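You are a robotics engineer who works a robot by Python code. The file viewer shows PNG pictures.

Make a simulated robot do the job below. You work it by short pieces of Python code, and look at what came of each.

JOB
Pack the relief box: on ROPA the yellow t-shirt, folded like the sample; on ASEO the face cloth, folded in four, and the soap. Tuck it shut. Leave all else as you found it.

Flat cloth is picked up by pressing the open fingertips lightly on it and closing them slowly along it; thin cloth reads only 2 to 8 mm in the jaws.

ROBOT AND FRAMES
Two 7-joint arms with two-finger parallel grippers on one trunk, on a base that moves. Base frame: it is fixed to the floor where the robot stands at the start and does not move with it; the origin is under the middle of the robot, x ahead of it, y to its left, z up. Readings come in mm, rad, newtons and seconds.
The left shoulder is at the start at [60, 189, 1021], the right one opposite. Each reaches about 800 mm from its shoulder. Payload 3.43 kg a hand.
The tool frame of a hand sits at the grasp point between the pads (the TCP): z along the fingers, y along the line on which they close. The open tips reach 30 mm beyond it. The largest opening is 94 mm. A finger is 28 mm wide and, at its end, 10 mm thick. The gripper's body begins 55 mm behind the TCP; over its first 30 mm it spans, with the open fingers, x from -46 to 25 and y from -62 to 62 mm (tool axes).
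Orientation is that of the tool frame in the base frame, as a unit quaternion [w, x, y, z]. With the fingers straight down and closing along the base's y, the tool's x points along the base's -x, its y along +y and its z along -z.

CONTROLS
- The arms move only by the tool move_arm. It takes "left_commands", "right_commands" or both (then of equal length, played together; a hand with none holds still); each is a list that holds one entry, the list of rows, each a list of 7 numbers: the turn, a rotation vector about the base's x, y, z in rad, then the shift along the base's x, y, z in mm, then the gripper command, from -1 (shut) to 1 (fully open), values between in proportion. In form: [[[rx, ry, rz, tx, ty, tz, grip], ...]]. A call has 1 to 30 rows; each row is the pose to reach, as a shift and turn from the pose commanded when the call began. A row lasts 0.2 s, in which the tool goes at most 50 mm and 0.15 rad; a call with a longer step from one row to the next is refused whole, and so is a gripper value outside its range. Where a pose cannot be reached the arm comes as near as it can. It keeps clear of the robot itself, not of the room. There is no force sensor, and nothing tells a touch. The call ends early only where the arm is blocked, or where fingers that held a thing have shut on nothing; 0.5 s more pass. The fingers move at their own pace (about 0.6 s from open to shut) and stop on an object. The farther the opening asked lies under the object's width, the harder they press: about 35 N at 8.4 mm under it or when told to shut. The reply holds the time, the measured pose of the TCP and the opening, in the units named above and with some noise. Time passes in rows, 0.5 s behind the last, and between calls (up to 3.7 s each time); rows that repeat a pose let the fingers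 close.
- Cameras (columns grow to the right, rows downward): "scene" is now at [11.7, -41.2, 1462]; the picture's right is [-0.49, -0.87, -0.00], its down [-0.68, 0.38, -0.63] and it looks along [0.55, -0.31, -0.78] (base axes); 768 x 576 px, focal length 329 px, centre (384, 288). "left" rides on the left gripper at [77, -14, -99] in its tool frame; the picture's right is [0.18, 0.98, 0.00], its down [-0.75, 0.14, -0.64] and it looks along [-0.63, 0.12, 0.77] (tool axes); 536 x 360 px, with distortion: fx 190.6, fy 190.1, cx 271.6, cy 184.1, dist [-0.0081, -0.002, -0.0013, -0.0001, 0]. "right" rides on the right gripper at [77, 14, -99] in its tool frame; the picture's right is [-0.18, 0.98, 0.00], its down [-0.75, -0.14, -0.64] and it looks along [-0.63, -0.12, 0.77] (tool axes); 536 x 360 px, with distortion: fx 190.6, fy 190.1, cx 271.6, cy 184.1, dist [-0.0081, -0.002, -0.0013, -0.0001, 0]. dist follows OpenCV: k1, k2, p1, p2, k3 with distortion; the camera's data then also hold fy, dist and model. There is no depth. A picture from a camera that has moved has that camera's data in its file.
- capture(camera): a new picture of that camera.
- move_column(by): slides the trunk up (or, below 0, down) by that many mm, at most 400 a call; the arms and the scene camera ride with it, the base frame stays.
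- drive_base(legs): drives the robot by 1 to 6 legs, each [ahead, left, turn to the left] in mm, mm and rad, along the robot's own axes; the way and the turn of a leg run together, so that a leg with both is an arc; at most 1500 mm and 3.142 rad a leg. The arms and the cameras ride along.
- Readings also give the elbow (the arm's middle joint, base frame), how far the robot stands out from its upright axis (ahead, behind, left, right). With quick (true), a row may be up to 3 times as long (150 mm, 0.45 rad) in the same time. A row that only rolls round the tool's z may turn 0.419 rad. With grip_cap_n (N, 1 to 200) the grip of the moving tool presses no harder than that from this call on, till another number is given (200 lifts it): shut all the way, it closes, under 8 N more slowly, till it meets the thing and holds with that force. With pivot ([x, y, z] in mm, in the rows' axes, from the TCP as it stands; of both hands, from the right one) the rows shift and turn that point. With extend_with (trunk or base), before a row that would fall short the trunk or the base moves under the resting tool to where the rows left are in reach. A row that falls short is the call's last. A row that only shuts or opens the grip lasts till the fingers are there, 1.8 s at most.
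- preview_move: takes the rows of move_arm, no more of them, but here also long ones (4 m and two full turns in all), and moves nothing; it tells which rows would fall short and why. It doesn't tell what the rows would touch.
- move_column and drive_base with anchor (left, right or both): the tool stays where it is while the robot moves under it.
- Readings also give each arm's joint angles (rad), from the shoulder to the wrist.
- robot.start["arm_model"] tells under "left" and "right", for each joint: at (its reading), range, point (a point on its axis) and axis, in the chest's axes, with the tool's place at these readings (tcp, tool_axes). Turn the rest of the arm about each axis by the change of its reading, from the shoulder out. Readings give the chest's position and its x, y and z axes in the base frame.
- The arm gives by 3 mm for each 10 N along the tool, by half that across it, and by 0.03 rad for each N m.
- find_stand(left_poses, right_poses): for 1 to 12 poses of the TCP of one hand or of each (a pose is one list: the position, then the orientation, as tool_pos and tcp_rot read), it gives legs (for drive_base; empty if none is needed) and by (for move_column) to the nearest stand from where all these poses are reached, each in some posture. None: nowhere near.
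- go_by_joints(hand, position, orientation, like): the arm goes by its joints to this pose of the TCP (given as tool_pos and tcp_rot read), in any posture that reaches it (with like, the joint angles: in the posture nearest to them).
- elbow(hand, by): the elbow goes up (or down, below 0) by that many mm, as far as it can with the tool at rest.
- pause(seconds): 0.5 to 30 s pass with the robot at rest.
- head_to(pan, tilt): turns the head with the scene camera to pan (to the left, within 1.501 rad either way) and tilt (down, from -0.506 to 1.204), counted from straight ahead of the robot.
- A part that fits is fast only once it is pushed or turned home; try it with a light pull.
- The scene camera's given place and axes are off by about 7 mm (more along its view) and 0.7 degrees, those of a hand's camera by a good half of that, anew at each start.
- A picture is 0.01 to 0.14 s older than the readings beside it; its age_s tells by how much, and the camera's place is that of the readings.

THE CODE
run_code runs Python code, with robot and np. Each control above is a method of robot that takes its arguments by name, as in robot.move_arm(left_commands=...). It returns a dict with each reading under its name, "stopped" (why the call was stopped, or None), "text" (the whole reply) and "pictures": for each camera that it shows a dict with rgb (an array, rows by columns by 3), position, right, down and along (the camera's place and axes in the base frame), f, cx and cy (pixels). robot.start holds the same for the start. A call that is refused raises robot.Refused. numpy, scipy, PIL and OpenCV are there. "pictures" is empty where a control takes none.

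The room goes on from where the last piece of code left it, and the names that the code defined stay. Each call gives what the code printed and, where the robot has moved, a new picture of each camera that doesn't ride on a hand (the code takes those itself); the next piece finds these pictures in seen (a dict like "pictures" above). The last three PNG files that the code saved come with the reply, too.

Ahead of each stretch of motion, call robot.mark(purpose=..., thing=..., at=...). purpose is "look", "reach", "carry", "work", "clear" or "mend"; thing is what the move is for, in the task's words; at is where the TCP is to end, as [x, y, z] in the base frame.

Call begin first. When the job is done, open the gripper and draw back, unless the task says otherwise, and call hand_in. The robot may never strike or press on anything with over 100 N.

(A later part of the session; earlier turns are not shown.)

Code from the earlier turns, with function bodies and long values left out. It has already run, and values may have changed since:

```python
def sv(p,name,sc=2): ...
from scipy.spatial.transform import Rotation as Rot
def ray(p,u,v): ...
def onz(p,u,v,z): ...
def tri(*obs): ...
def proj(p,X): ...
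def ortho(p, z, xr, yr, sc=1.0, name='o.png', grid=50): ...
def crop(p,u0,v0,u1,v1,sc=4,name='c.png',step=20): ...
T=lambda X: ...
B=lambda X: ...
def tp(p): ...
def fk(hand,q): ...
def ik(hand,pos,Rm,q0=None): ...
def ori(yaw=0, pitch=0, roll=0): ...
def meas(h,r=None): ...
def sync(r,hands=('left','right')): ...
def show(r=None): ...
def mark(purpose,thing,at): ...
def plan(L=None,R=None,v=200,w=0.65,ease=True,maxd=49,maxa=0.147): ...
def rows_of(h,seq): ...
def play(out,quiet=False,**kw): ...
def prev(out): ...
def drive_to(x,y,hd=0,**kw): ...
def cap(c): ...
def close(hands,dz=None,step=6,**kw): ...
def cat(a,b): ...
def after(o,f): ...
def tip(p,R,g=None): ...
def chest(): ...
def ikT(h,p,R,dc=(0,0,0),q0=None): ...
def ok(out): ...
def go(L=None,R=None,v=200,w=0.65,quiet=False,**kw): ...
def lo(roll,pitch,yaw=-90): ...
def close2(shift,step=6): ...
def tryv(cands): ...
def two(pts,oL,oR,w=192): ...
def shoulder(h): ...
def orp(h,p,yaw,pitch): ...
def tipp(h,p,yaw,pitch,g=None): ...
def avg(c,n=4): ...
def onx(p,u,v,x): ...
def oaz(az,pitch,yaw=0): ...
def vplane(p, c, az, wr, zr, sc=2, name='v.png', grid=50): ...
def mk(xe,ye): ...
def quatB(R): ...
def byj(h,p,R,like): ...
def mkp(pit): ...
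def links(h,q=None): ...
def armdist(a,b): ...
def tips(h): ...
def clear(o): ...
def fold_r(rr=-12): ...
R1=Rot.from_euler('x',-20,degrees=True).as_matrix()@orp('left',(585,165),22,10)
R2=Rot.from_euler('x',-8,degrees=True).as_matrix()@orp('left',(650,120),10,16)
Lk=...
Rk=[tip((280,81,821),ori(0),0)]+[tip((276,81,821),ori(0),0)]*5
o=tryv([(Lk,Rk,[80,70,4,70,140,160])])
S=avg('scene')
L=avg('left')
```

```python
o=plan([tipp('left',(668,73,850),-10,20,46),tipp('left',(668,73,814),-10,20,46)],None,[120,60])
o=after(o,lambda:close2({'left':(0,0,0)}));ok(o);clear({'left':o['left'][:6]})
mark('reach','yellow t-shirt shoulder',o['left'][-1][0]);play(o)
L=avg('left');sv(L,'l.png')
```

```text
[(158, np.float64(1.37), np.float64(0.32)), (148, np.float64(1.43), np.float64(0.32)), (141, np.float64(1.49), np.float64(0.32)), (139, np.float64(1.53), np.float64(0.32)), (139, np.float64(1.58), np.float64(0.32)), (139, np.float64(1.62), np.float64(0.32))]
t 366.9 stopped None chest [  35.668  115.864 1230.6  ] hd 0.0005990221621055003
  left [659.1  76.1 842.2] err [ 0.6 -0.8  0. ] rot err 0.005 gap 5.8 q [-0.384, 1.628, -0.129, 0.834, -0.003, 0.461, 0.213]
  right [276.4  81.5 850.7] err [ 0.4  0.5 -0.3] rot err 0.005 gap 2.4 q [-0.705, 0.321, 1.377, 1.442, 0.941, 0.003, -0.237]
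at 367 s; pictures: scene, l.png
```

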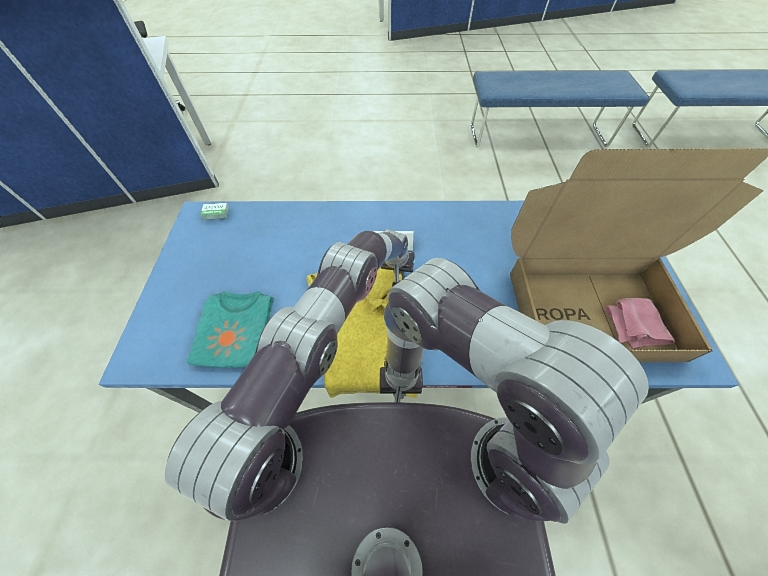

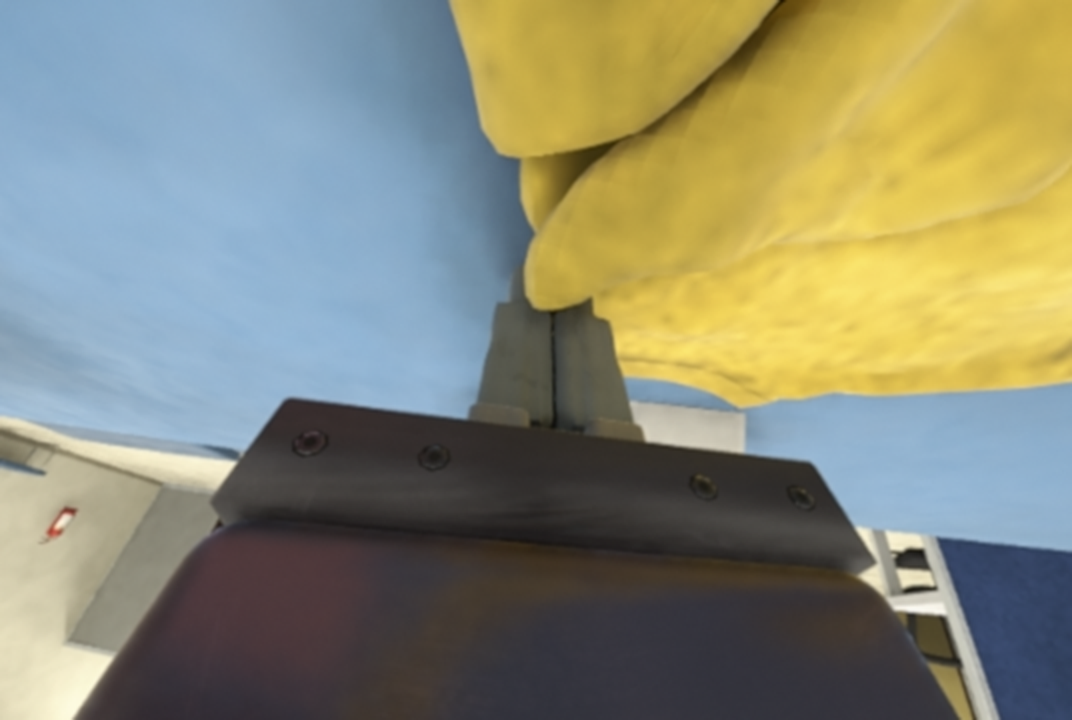

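```python
o=plan([tipp('left',(680,64,832),-10,22,0),tipp('left',(697,50,836),-8,25,0)],[tip((276,79,821),ori(0,0,3),0),tip((276,76,821),ori(0,0,6),0)],45)
ok(o);clear(o)
mark('work','yellow t-shirt shoulder',o['left'][-1][0]);play(o)
L=avg('left');sv(L,'l.png');S=avg('scene');ortho(S,808,(250,780),(-150,400),2,'o.png',50)
```

```text
[(146, np.float64(1.61), np.float64(0.28)), (155, np.float64(1.61), np.float64(0.21)), (165, np.float64(1.62), np.float64(0.14)), (169, np.float64(1.66), np.float64(0.12)), (171, np.float64(1.69), np.float64(0.12))]
t 368.5 stopped None chest [  35.745  115.745 1230.2  ] hd 0.0005990221621055003
  left [685.4  54.4 863.2] err [ 0.  -0.5  0. ] rot err 0.005 gap 5.8 q [-0.4, 1.677, -0.164, 0.717, -0.005, 0.471, 0.267]
  right [276.5  73.5 850.8] err [ 0.5  0.6 -0. ] rot err 0.004 gap 2.2 q [-0.607, 0.099, 1.677, 1.285, 1.323, 0.086, -0.712]
at 369 s; pictures: scene, l.png, o.png
```

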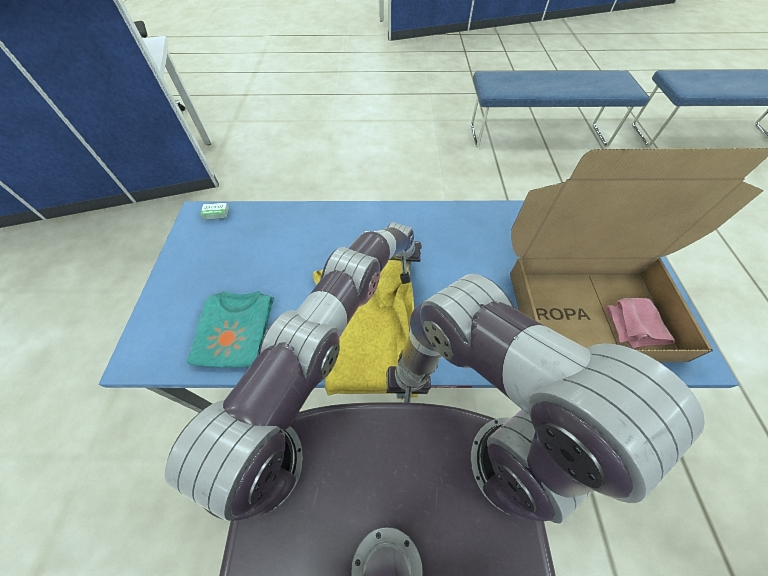

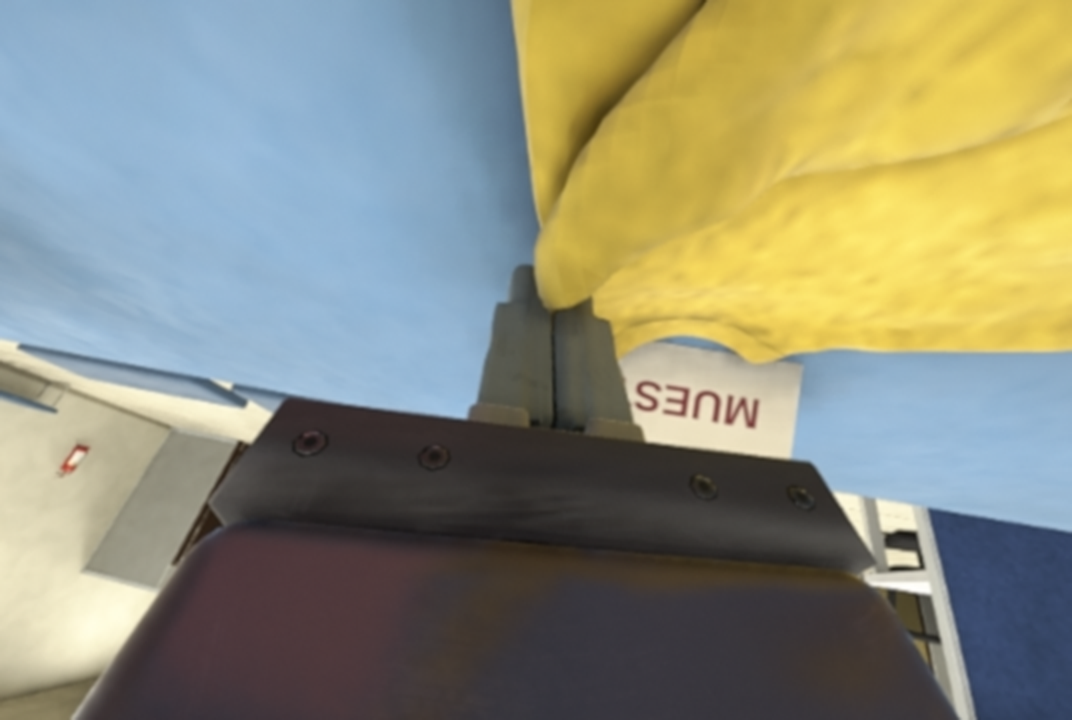

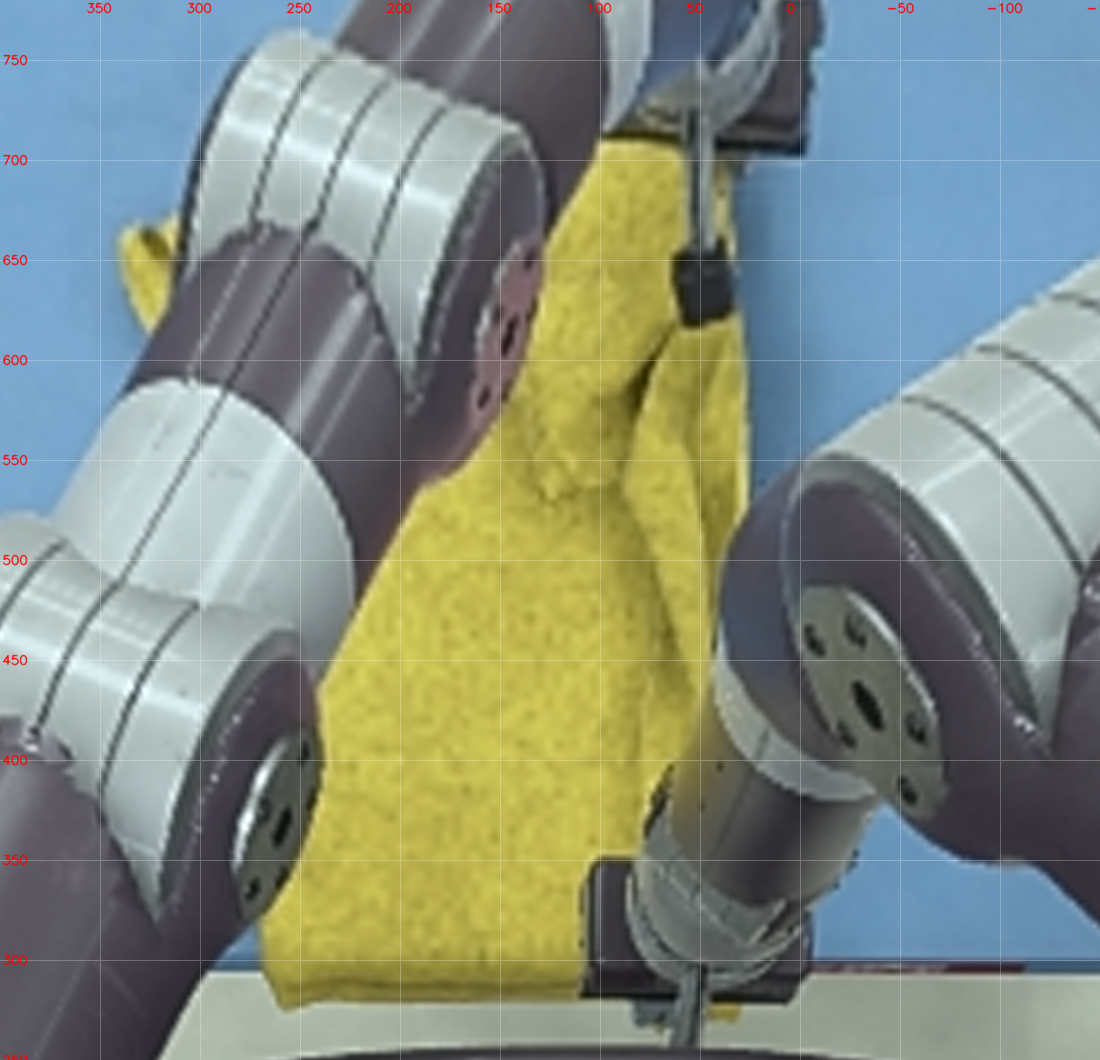

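```python
Lk=[tipp('left',(694,49,819),-8,25,0),tipp('left',(694,49,819),-8,25,30),tipp('left',(692,60,850),-8,24,40),tipp('left',(610,170,960),0,12,44)]
o=tryv([(Lk,None,[50,4,90,180])])
mark('clear','yellow t-shirt shoulder',Lk[-1][0]);play(o)
L=avg('left');S=avg('scene');ortho(L,812,(440,760),(-30,400),2.6,'ol.png',20);sv(L,'l.png');ortho(S,808,(250,780),(-150,400),2,'o.png',50)
```

```text
0 ok
t 371.7 stopped None chest [  35.494  116.004 1230.2  ] hd 0.0005990221621055003
  left [603.9 171.1 990. ] err [-0.  -0.5  0.7] rot err 0.003 gap 43.2 q [-0.255, 0.988, -0.012, 1.475, 0.003, 0.476, 0.25]
  right [276.5  73.6 850.7] err [ 0.5  0.7 -0.1] rot err 0.004 gap 2.2 q [-0.606, 0.101, 1.674, 1.285, 1.321, 0.086, -0.71]
at 372 s; pictures: scene, ol.png, l.png, o.png
```

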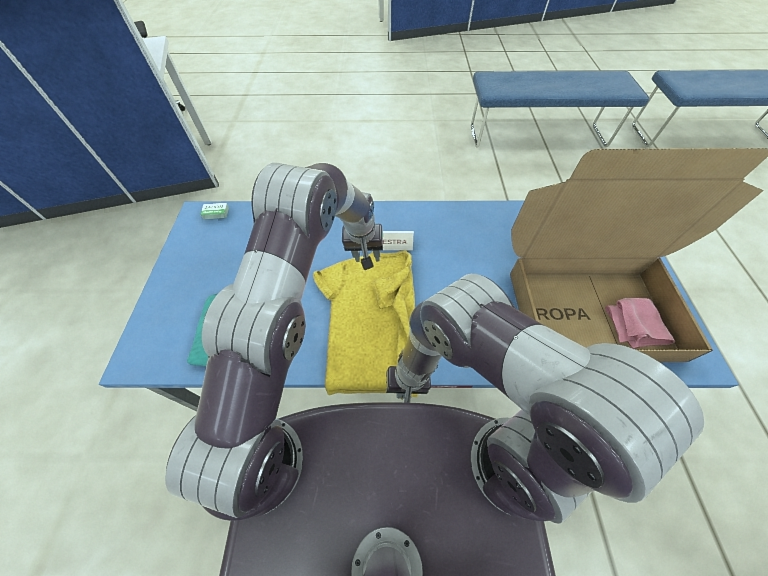

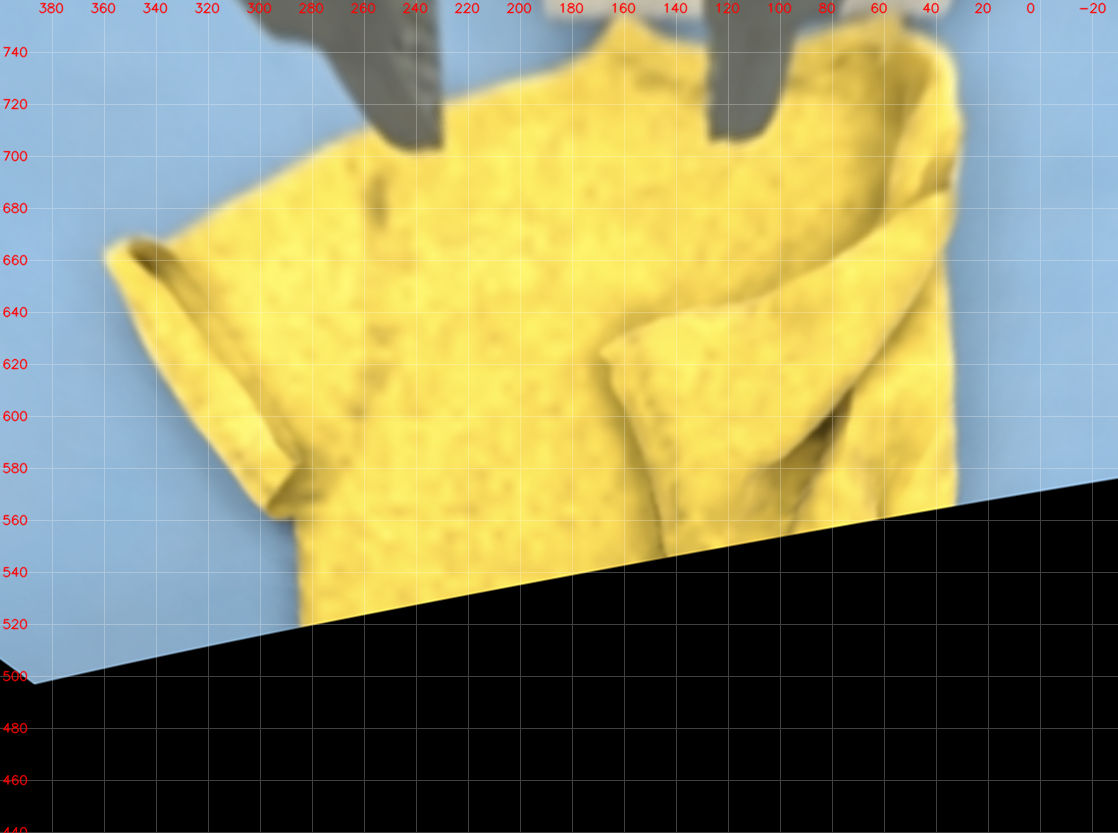

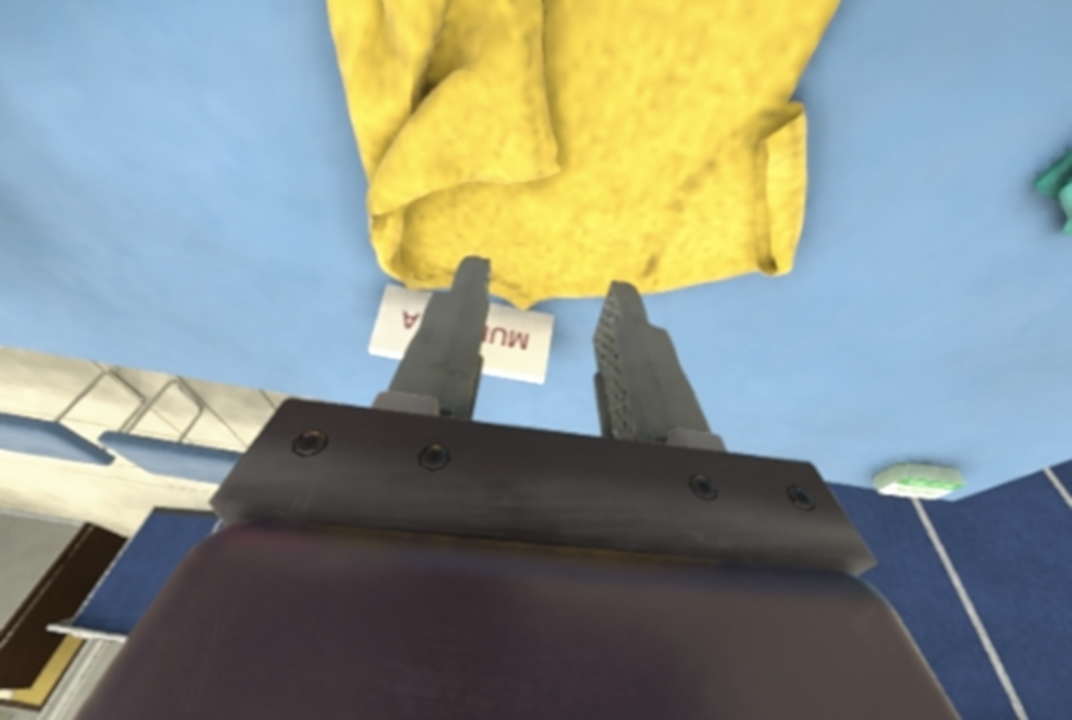

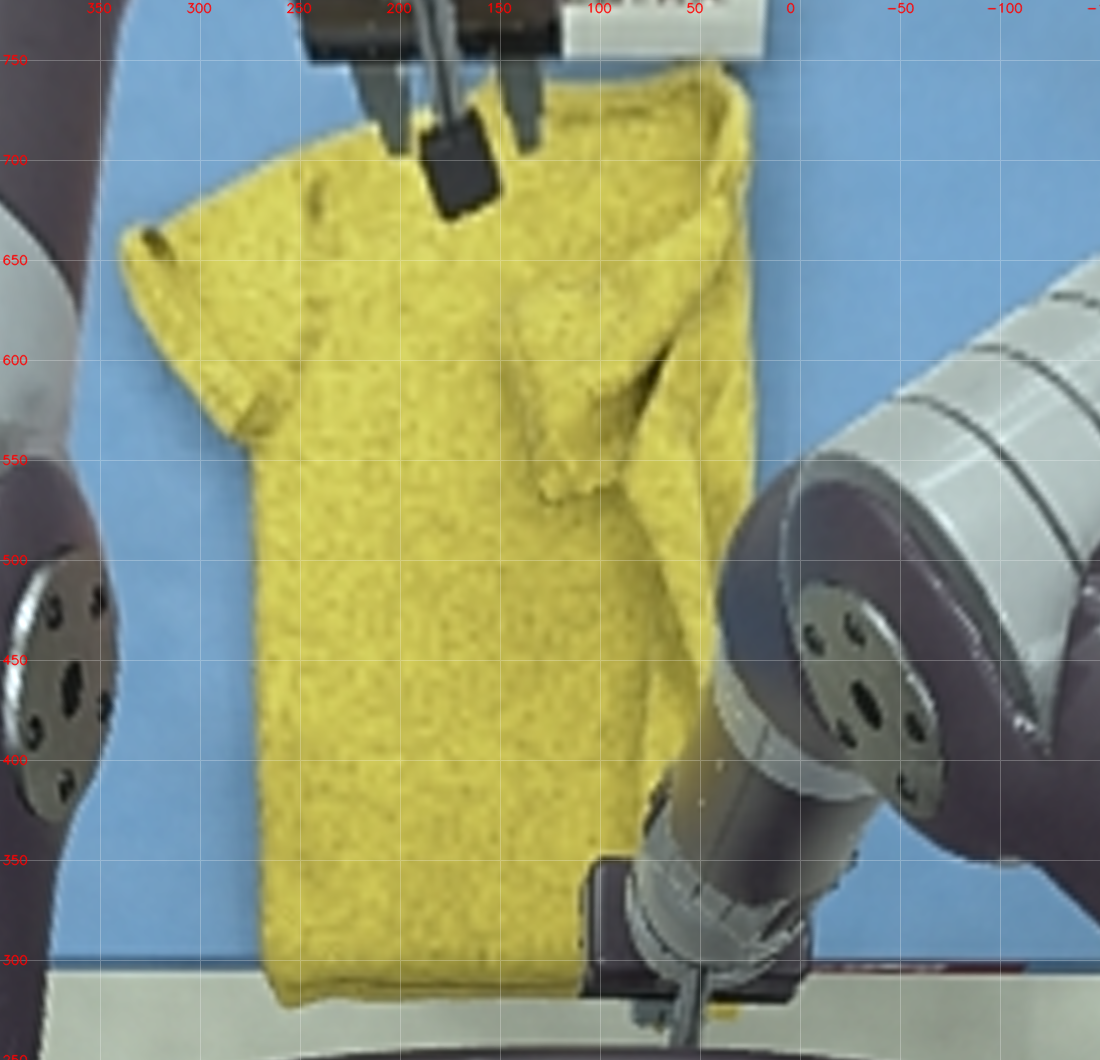

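```python
o=tryv([([tipp('left',(610,148,875),16,10,42)],None,160)])
mark('mend','yellow t-shirt sleeve',(605,150,840));play(o)
L2=L;L=avg('left');crop(L,150,0,400,220,4,'l.png',10);ortho(L,815,(520,700),(40,220),5,'ol.png',20)
```

```text
0 ok
t 372.8 stopped None chest [  35.473  115.907 1230.2  ] hd 0.0005990221621055003
  left [604.7 148.9 904.5] err [-0.3 -0.6 -0. ] rot err 0.004 gap 43.2 q [-0.295, 1.216, 0.012, 1.29, 0.002, 0.447, 0.576]
  right [276.2  73.5 850.8] err [ 0.2  0.7 -0. ] rot err 0.004 gap 2.2 q [-0.607, 0.099, 1.677, 1.285, 1.323, 0.086, -0.71]
at 373 s; pictures: scene, l.png, ol.png
```

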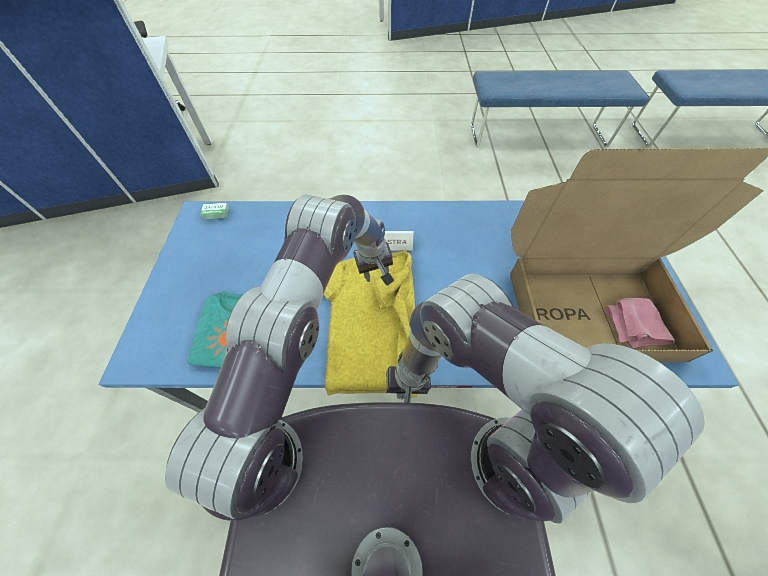

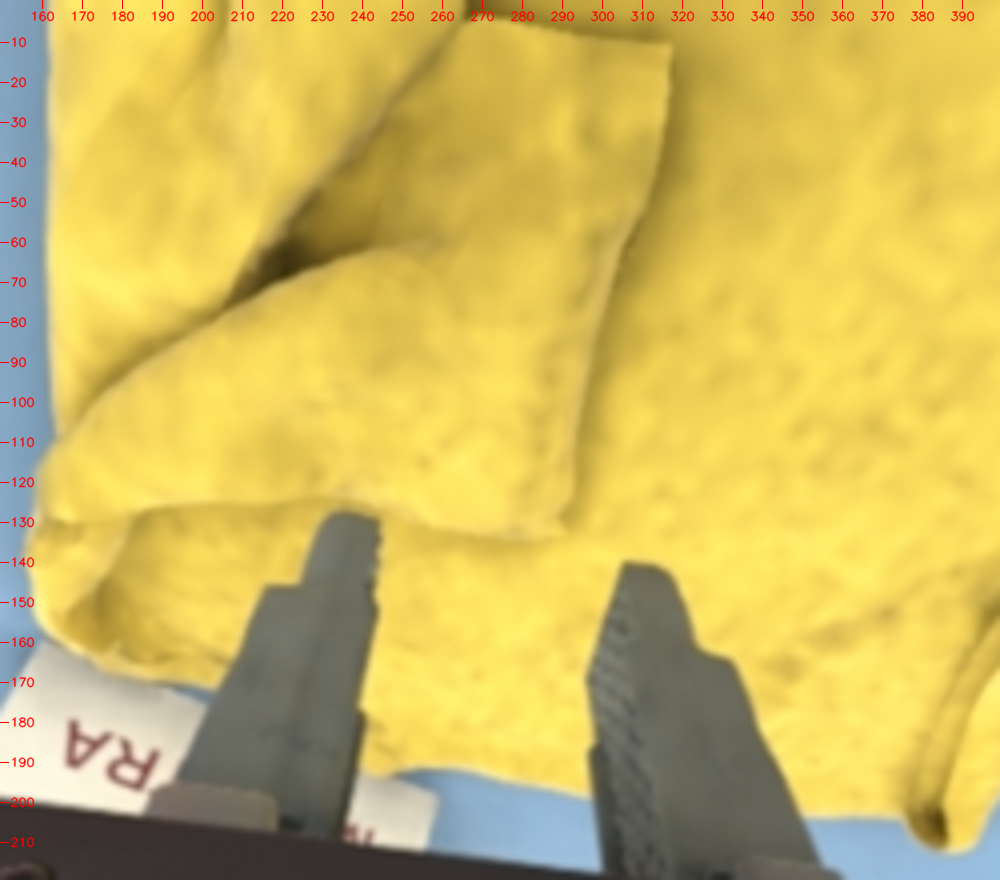

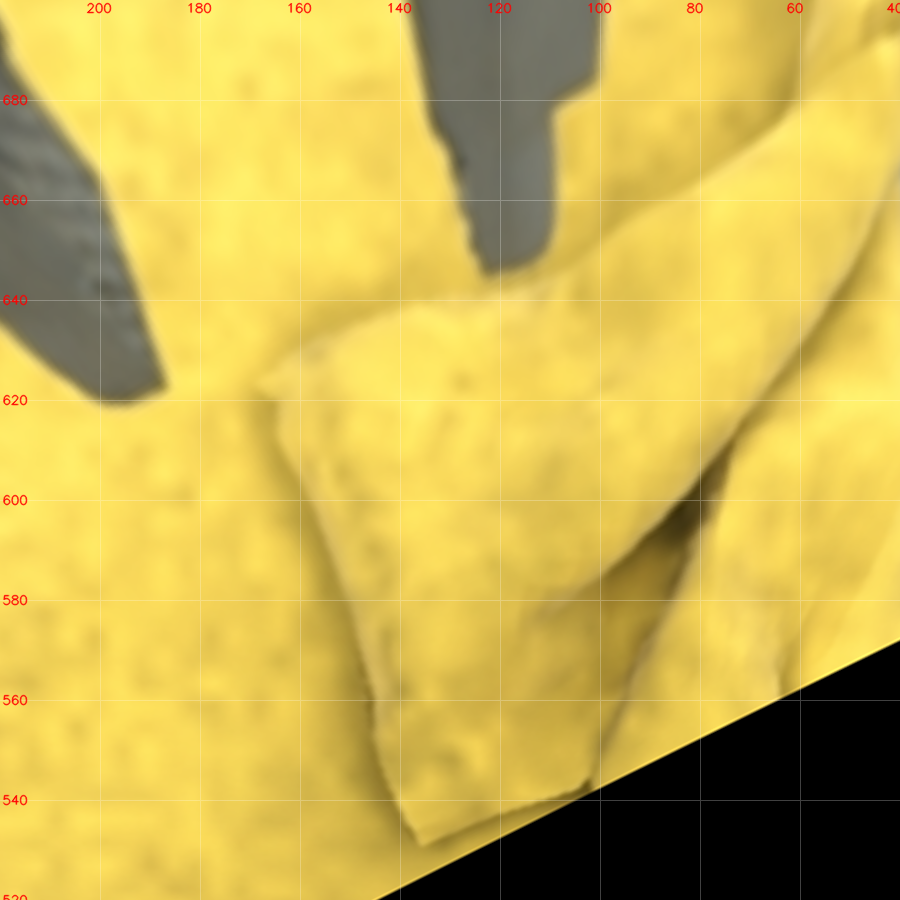

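```python
o=plan([tipp('left',(613,149,835),19,8,40),tipp('left',(613,149,810),19,8,40)],None,[110,50])
o=after(o,lambda:close2({'left':(0,0,0)}));ok(o);play(o)
L=avg('left');crop(L,150,0,400,220,4,'l.png',10)
```

```text
t 376.7 stopped None chest [  35.451  115.809 1230.2  ] hd 0.0005990221621055003
  left [609.3 149.3 840.9] err [ 0.3 -0.9  1.2] rot err 0.006 gap 2.6 q [-0.291, 1.428, -0.003, 1.082, 0.003, 0.49, 0.618]
  right [276.2  73.4 850.7] err [ 0.2  0.5 -0.1] rot err 0.004 gap 2.2 q [-0.607, 0.101, 1.676, 1.285, 1.323, 0.086, -0.71]
at 377 s; pictures: scene, l.png
```

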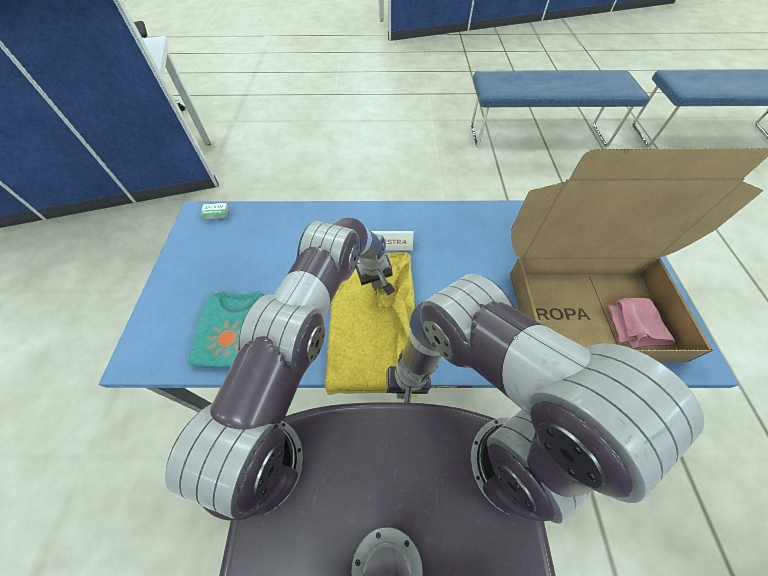

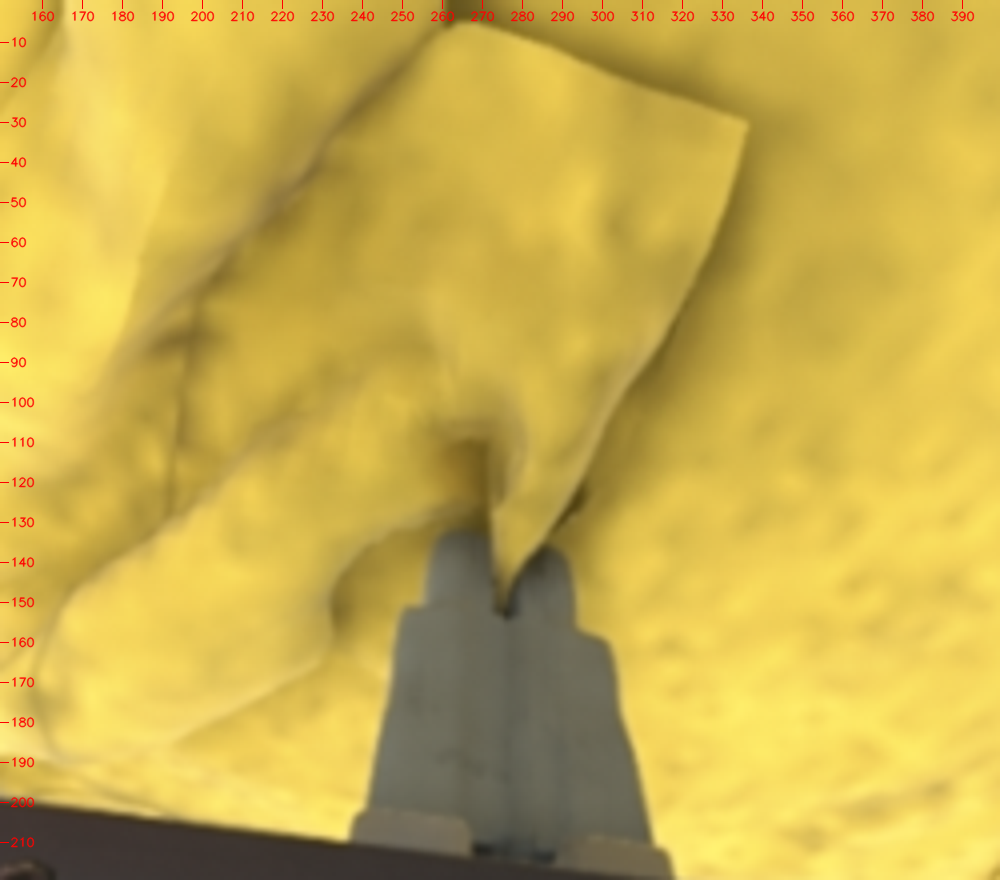

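```python
def unfold_r():
    Lk=[];Rk=[]
    for aL,aR in [(160,150),(130,110),(95,70),(60,40),(32,18)]:
        a=np.radians(aL);s=(180-aL)/150
        y=16-(134+4*s)*np.cos(a);z=812+(122+10*s)*np.sin(a);x=613+10*s
        Lk.append(tipp('left',(x,y,z),19-45*s,8+18*s,0))
        a=np.radians(aR);s=(180-aR)/162
        Rk.append(tip((276,12-66*np.cos(a),819+48*np.sin(a)),ori(0,0,5-3*s),0))
    return Lk,Rk
Lk,Rk=unfold_r();o=plan(Lk,Rk,110);prev(o);clear(o);print([np.round(k[0]+30*k[1][:,2]) for k in Lk])
```

```text
16 rows: every row is in reach
[(201, np.float64(1.39), np.float64(0.09)), (199, np.float64(1.32), np.float64(0.08)), (200, np.float64(1.25), np.float64(0.06)), (204, np.float64(1.2), np.float64(0.01)), (209, np.float64(1.17), np.float64(-0.03)), (213, np.float64(1.15), np.float64(-0.05)), (216, np.float64(1.14), np.float64(-0.08)), (217, np.float64(1.14), np.float64(-0.1)), (214, np.float64(1.16), np.float64(-0.11)), (209, np.float64(1.2), np.float64(-0.12)), (203, np.float64(1.24), np.float64(-0.12)), (197, np.float64(1.3), np.float64(-0.11)), (190, np.float64(1.35), np.float64(-0.08)), (183, np.float64(1.43), np.float64(-0.05)), (178, np.float64(1.52), np.float64(-0.01)), (175, np.float64(1.57), np.float64(0.01))]
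[array([614., 142., 854.]), array([616., 103., 908.]), array([619.,  28., 939.]), array([621., -53., 925.]), array([ 623., -101.,  882.])]
at 377 s; pictures: scene
```

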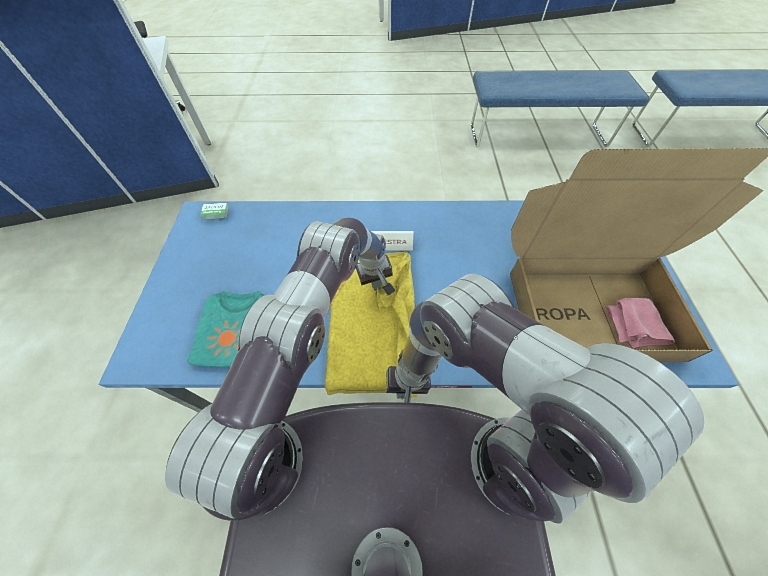

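```python
mark('mend','yellow t-shirt',Lk[-1][0]);play(o)
L=avg('left');S=avg('scene');Rr=avg('right');sv(L,'l.png');sv(Rr,'r.png');ortho(S,808,(250,780),(-150,400),2,'o.png',50)
```

```text
t 381.1 stopped None chest [  35.413  114.691 1224.7  ] hd 0.0005990221621055003
  left [613.5 -93.1 909.1] err [ 1.  -0.   0.2] rot err 0.006 gap 2.6 q [-0.651, 1.532, -0.103, 0.74, 0.005, 0.522, 0.211]
  right [276.7 -50.7 862.8] err [ 0.7  1.1 -1. ] rot err 0.002 gap 2.2 q [-0.089, -0.019, 1.649, 1.531, 2.089, 0.04, -2.002]
at 382 s; pictures: scene, l.png, r.png, o.png
```

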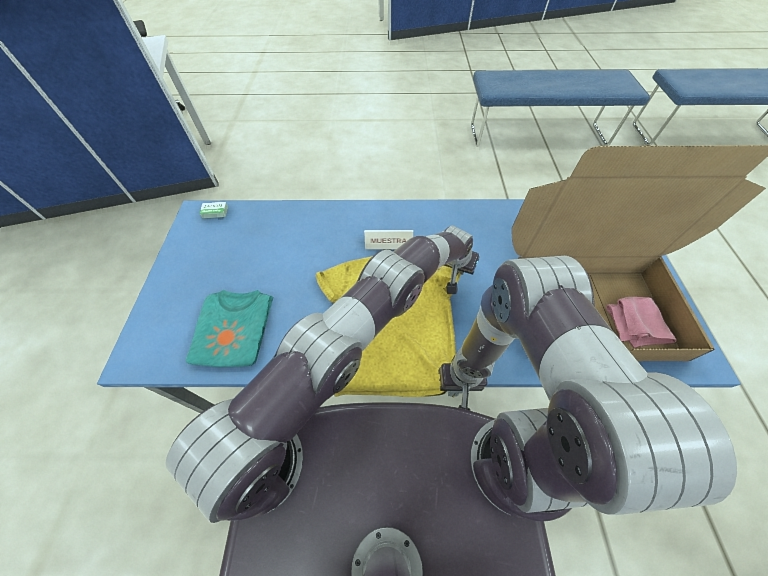

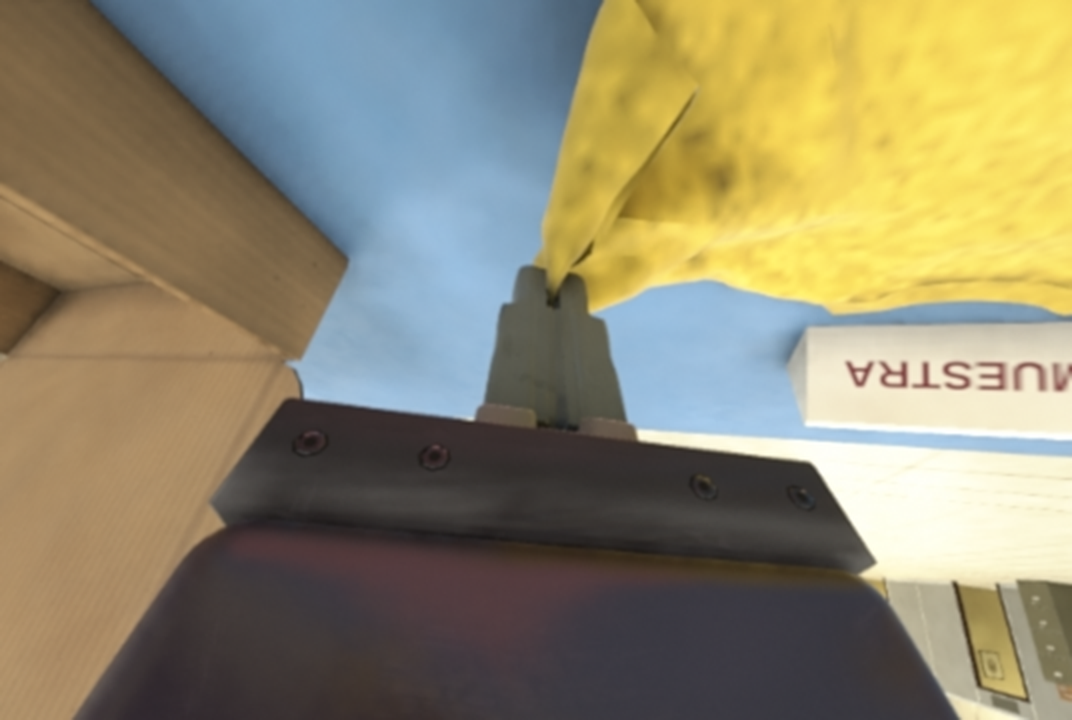

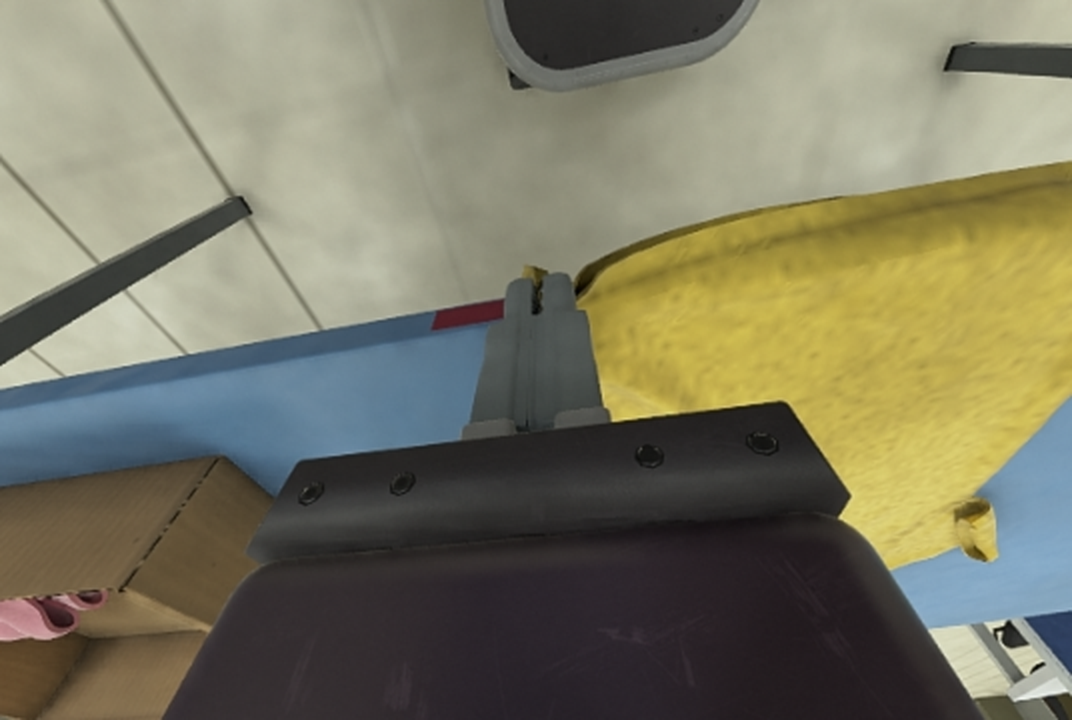

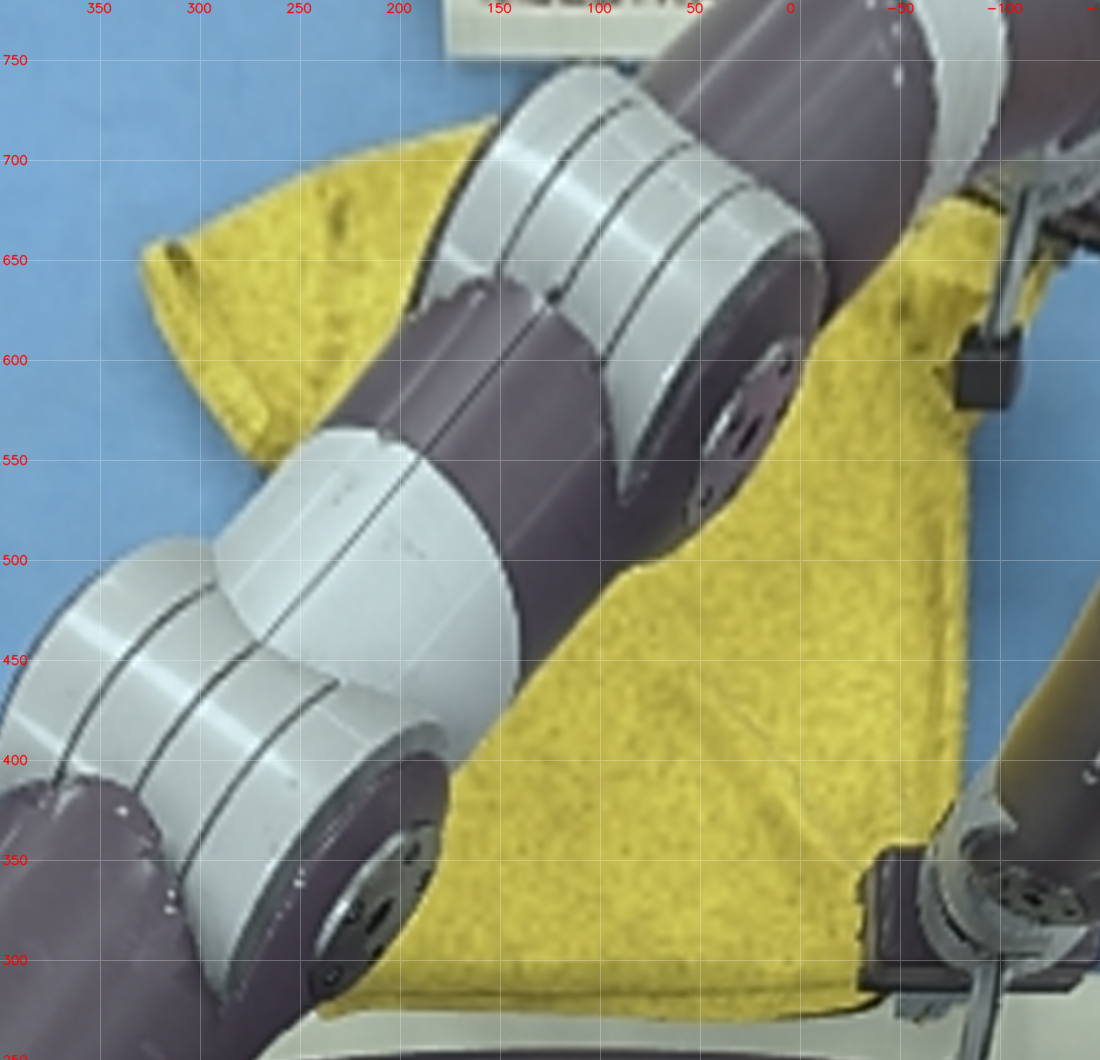

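```python
def refold_r():
    Lk=[];Rk=[]
    for aL,aR in [(55,50),(85,82),(115,115),(142,145),(162,168)]:
        a=np.radians(aL);s=(aL-32)/130
        y=4-126*np.cos(a);z=812+116*np.sin(a);x=624
        R=orp('left',(x,y),-26+46*s,26-16*s)
        R=Rot.from_euler('x',-18*max(0,(s-0.4)/0.6),degrees=True).as_matrix()@R
        Lk.append(tip((x,y,z),R,0))
        a=np.radians(aR)
        Rk.append(tip((281,6-58*np.cos(a),819+42*np.sin(a)),ori(0,0,2),0))
    return Lk,Rk
Lk,Rk=refold_r();o=plan(Lk,Rk,110);ok(o);clear(o)
mark('work','yellow t-shirt',Lk[-1][0]);play(o)
L=avg('left');S=avg('scene');Rr=avg('right');sv(L,'l.png');ortho(L,812,(460,760),(-50,240),3.2,'ol.png',20);ortho(S,808,(250,780),(-150,400),2,'o.png',50)
```

```text
[(174, np.float64(1.48), np.float64(-0.02)), (172, np.float64(1.4), np.float64(-0.01)), (173, np.float64(1.33), np.float64(-0.0)), (174, np.float64(1.27), np.float64(0.01)), (176, np.float64(1.23), np.float64(0.02)), (183, np.float64(1.19), np.float64(0.05)), (189, np.float64(1.16), np.float64(0.07)), (194, np.float64(1.14), np.float64(0.1)), (198, np.float64(1.14), np.float64(0.13)), (201, np.float64(1.16), np.float64(0.17)), (204, np.float64(1.19), np.float64(0.2)), (208, np.float64(1.25), np.float64(0.23)), (209, np.float64(1.28), np.float64(0.24))]
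t 385.3 stopped None chest [  35.689  115.962 1224.6  ] hd 0.0005990221621055003
  left [619.6 134.4 875.6] err [ 0.5 -0.2  0.2] rot err 0.004 gap 2.6 q [-0.194, 1.26, 0.148, 1.11, 0.745, 0.489, -0.075]
  right [281.3  62.8 857.8] err [0.3 1.1 0.1] rot err 0.005 gap 2.2 q [-0.607, 0.236, 1.403, 1.506, 2.257, 0.033, -1.651]
at 385 s; pictures: scene, l.png, ol.png, o.png
```

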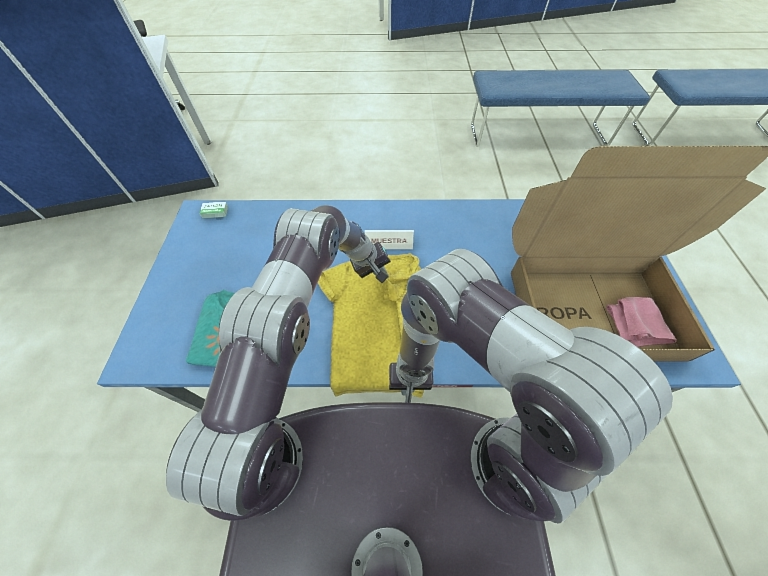

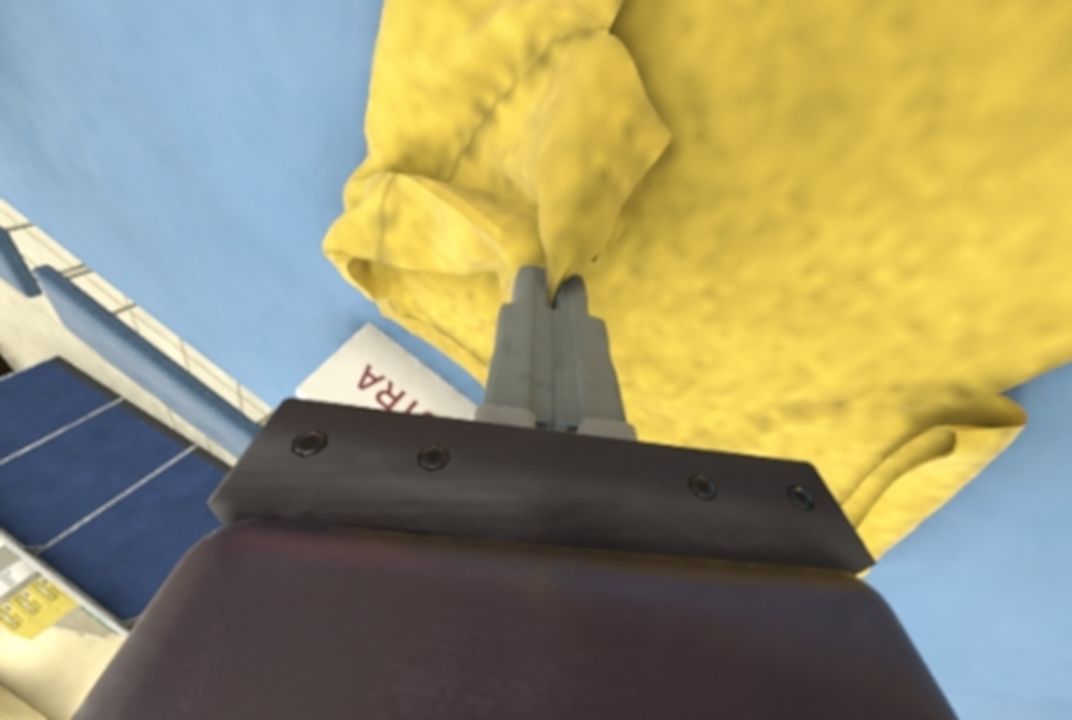

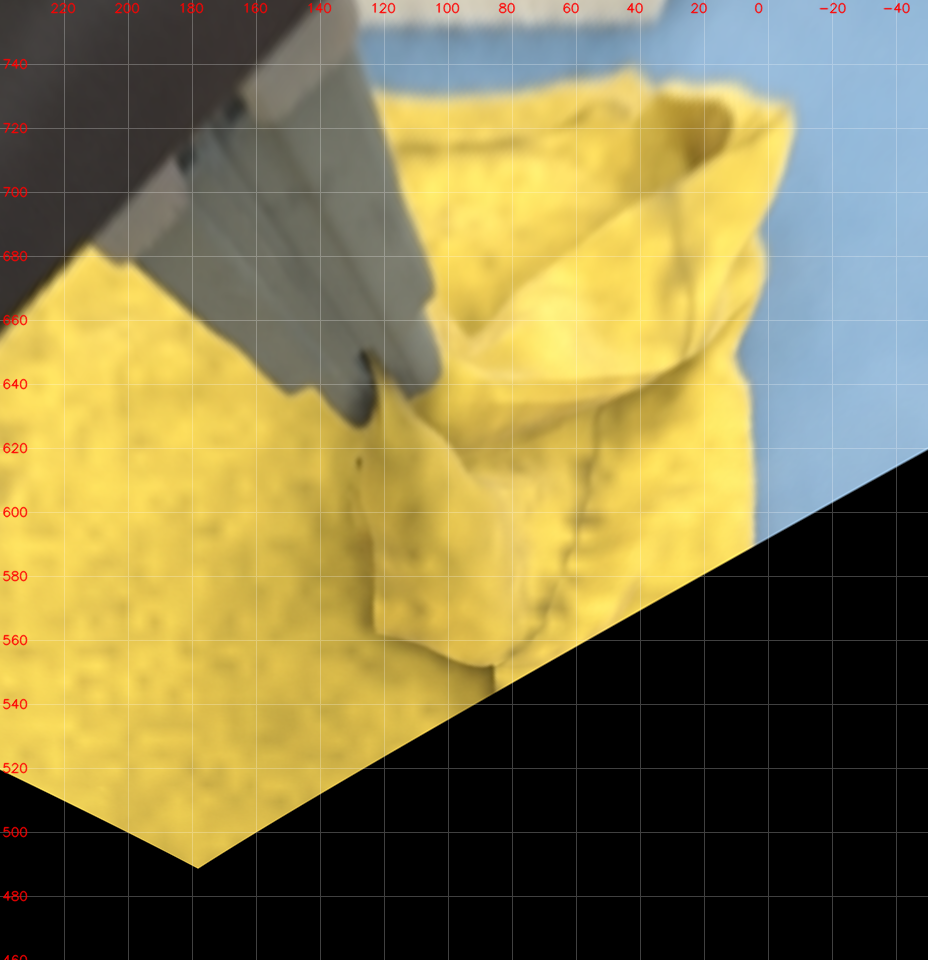

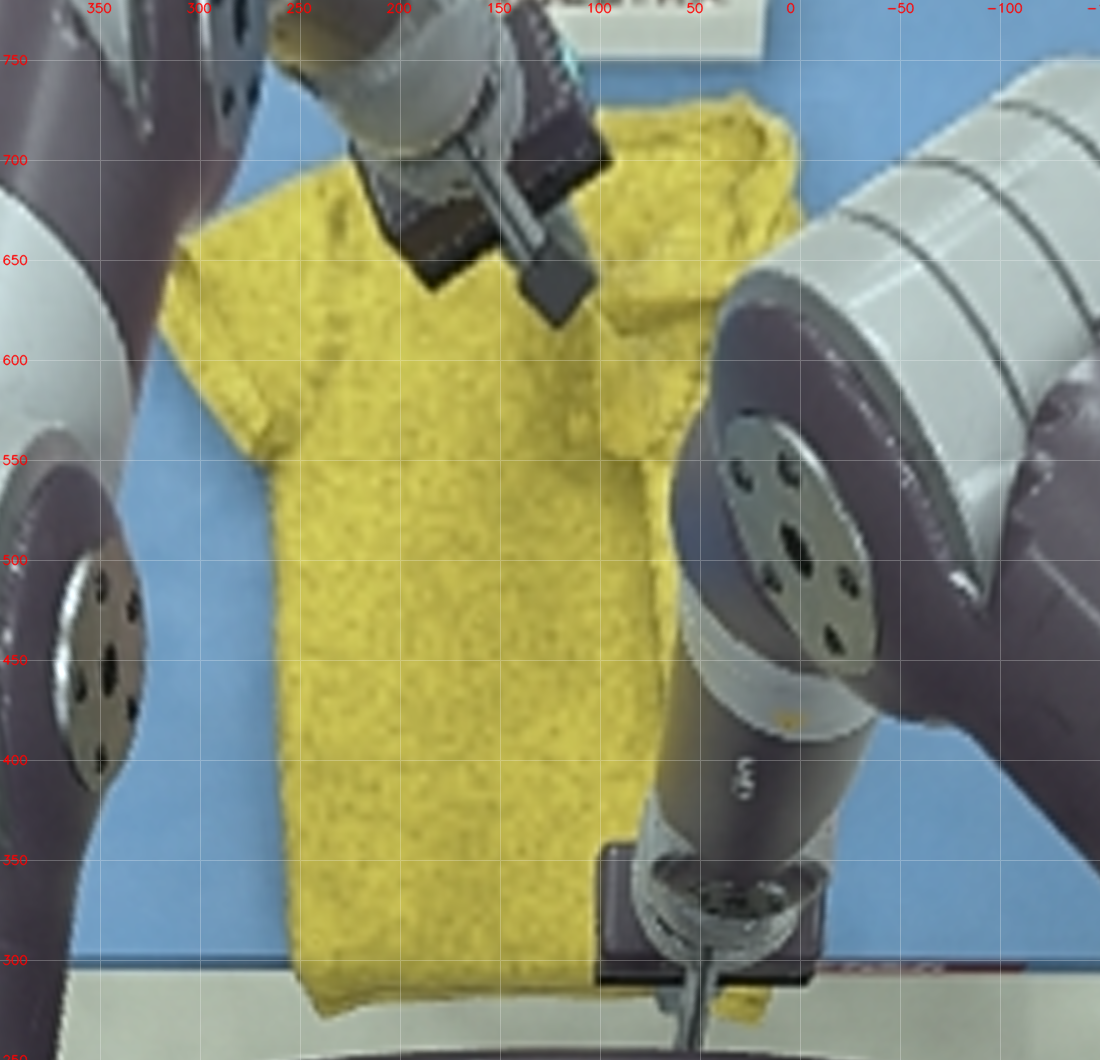

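```python
R1=Rot.from_euler('x',-22,degrees=True).as_matrix()@orp('left',(618,136),20,10)
R2=ori(0,0,0)
Lk=[tip((617,136,823),R1,0),tip((617,137,823),R1,16),tip((610,172,826),R1,20),tip((590,200,890),Rot.from_euler('x',-10,degrees=True).as_matrix()@orp('left',(590,200),12,8),35),((520,300,980),ori(0,0,0),42)]
Rk=[tip((276,58,819),R2,0),tip((276,59,819),R2,16),tip((276,84,821),R2,18),tip((285,80,880),R2,35),((400,-20,990),R2,42)]
o=tryv([(Lk,Rk,[60,4,70,140,200])]);clear(o)
mark('clear','yellow t-shirt',Lk[-1][0]);play(o)
L=avg('left');S=avg('scene');Rr=avg('right');sv(L,'l.png');sv(Rr,'r.png');ortho(S,808,(250,780),(-150,400),2,'o.png',50)
```

```text
0 preview (16 rows): right hand would fall short: row 11, 12, 13 (row 11: the arm would meet the robot's body; short by 4.0 mm and 0.0 rad; another posture of the arm reaches the last pose; with extend_with the robot looks for a place from which the rows are in 
Traceback (most recent call last):
  File "code149", line 5, in <module>
    o=tryv([(Lk,Rk,[60,4,70,140,200])]);clear(o)
                                        ~~~~~^^^
  File "code135", line 4, in clear
    N=len(next(iter(o.values())))
                    ^^^^^^^^
AttributeError: 'NoneType' object has no attribute 'values'
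at 385 s; pictures: scene
```

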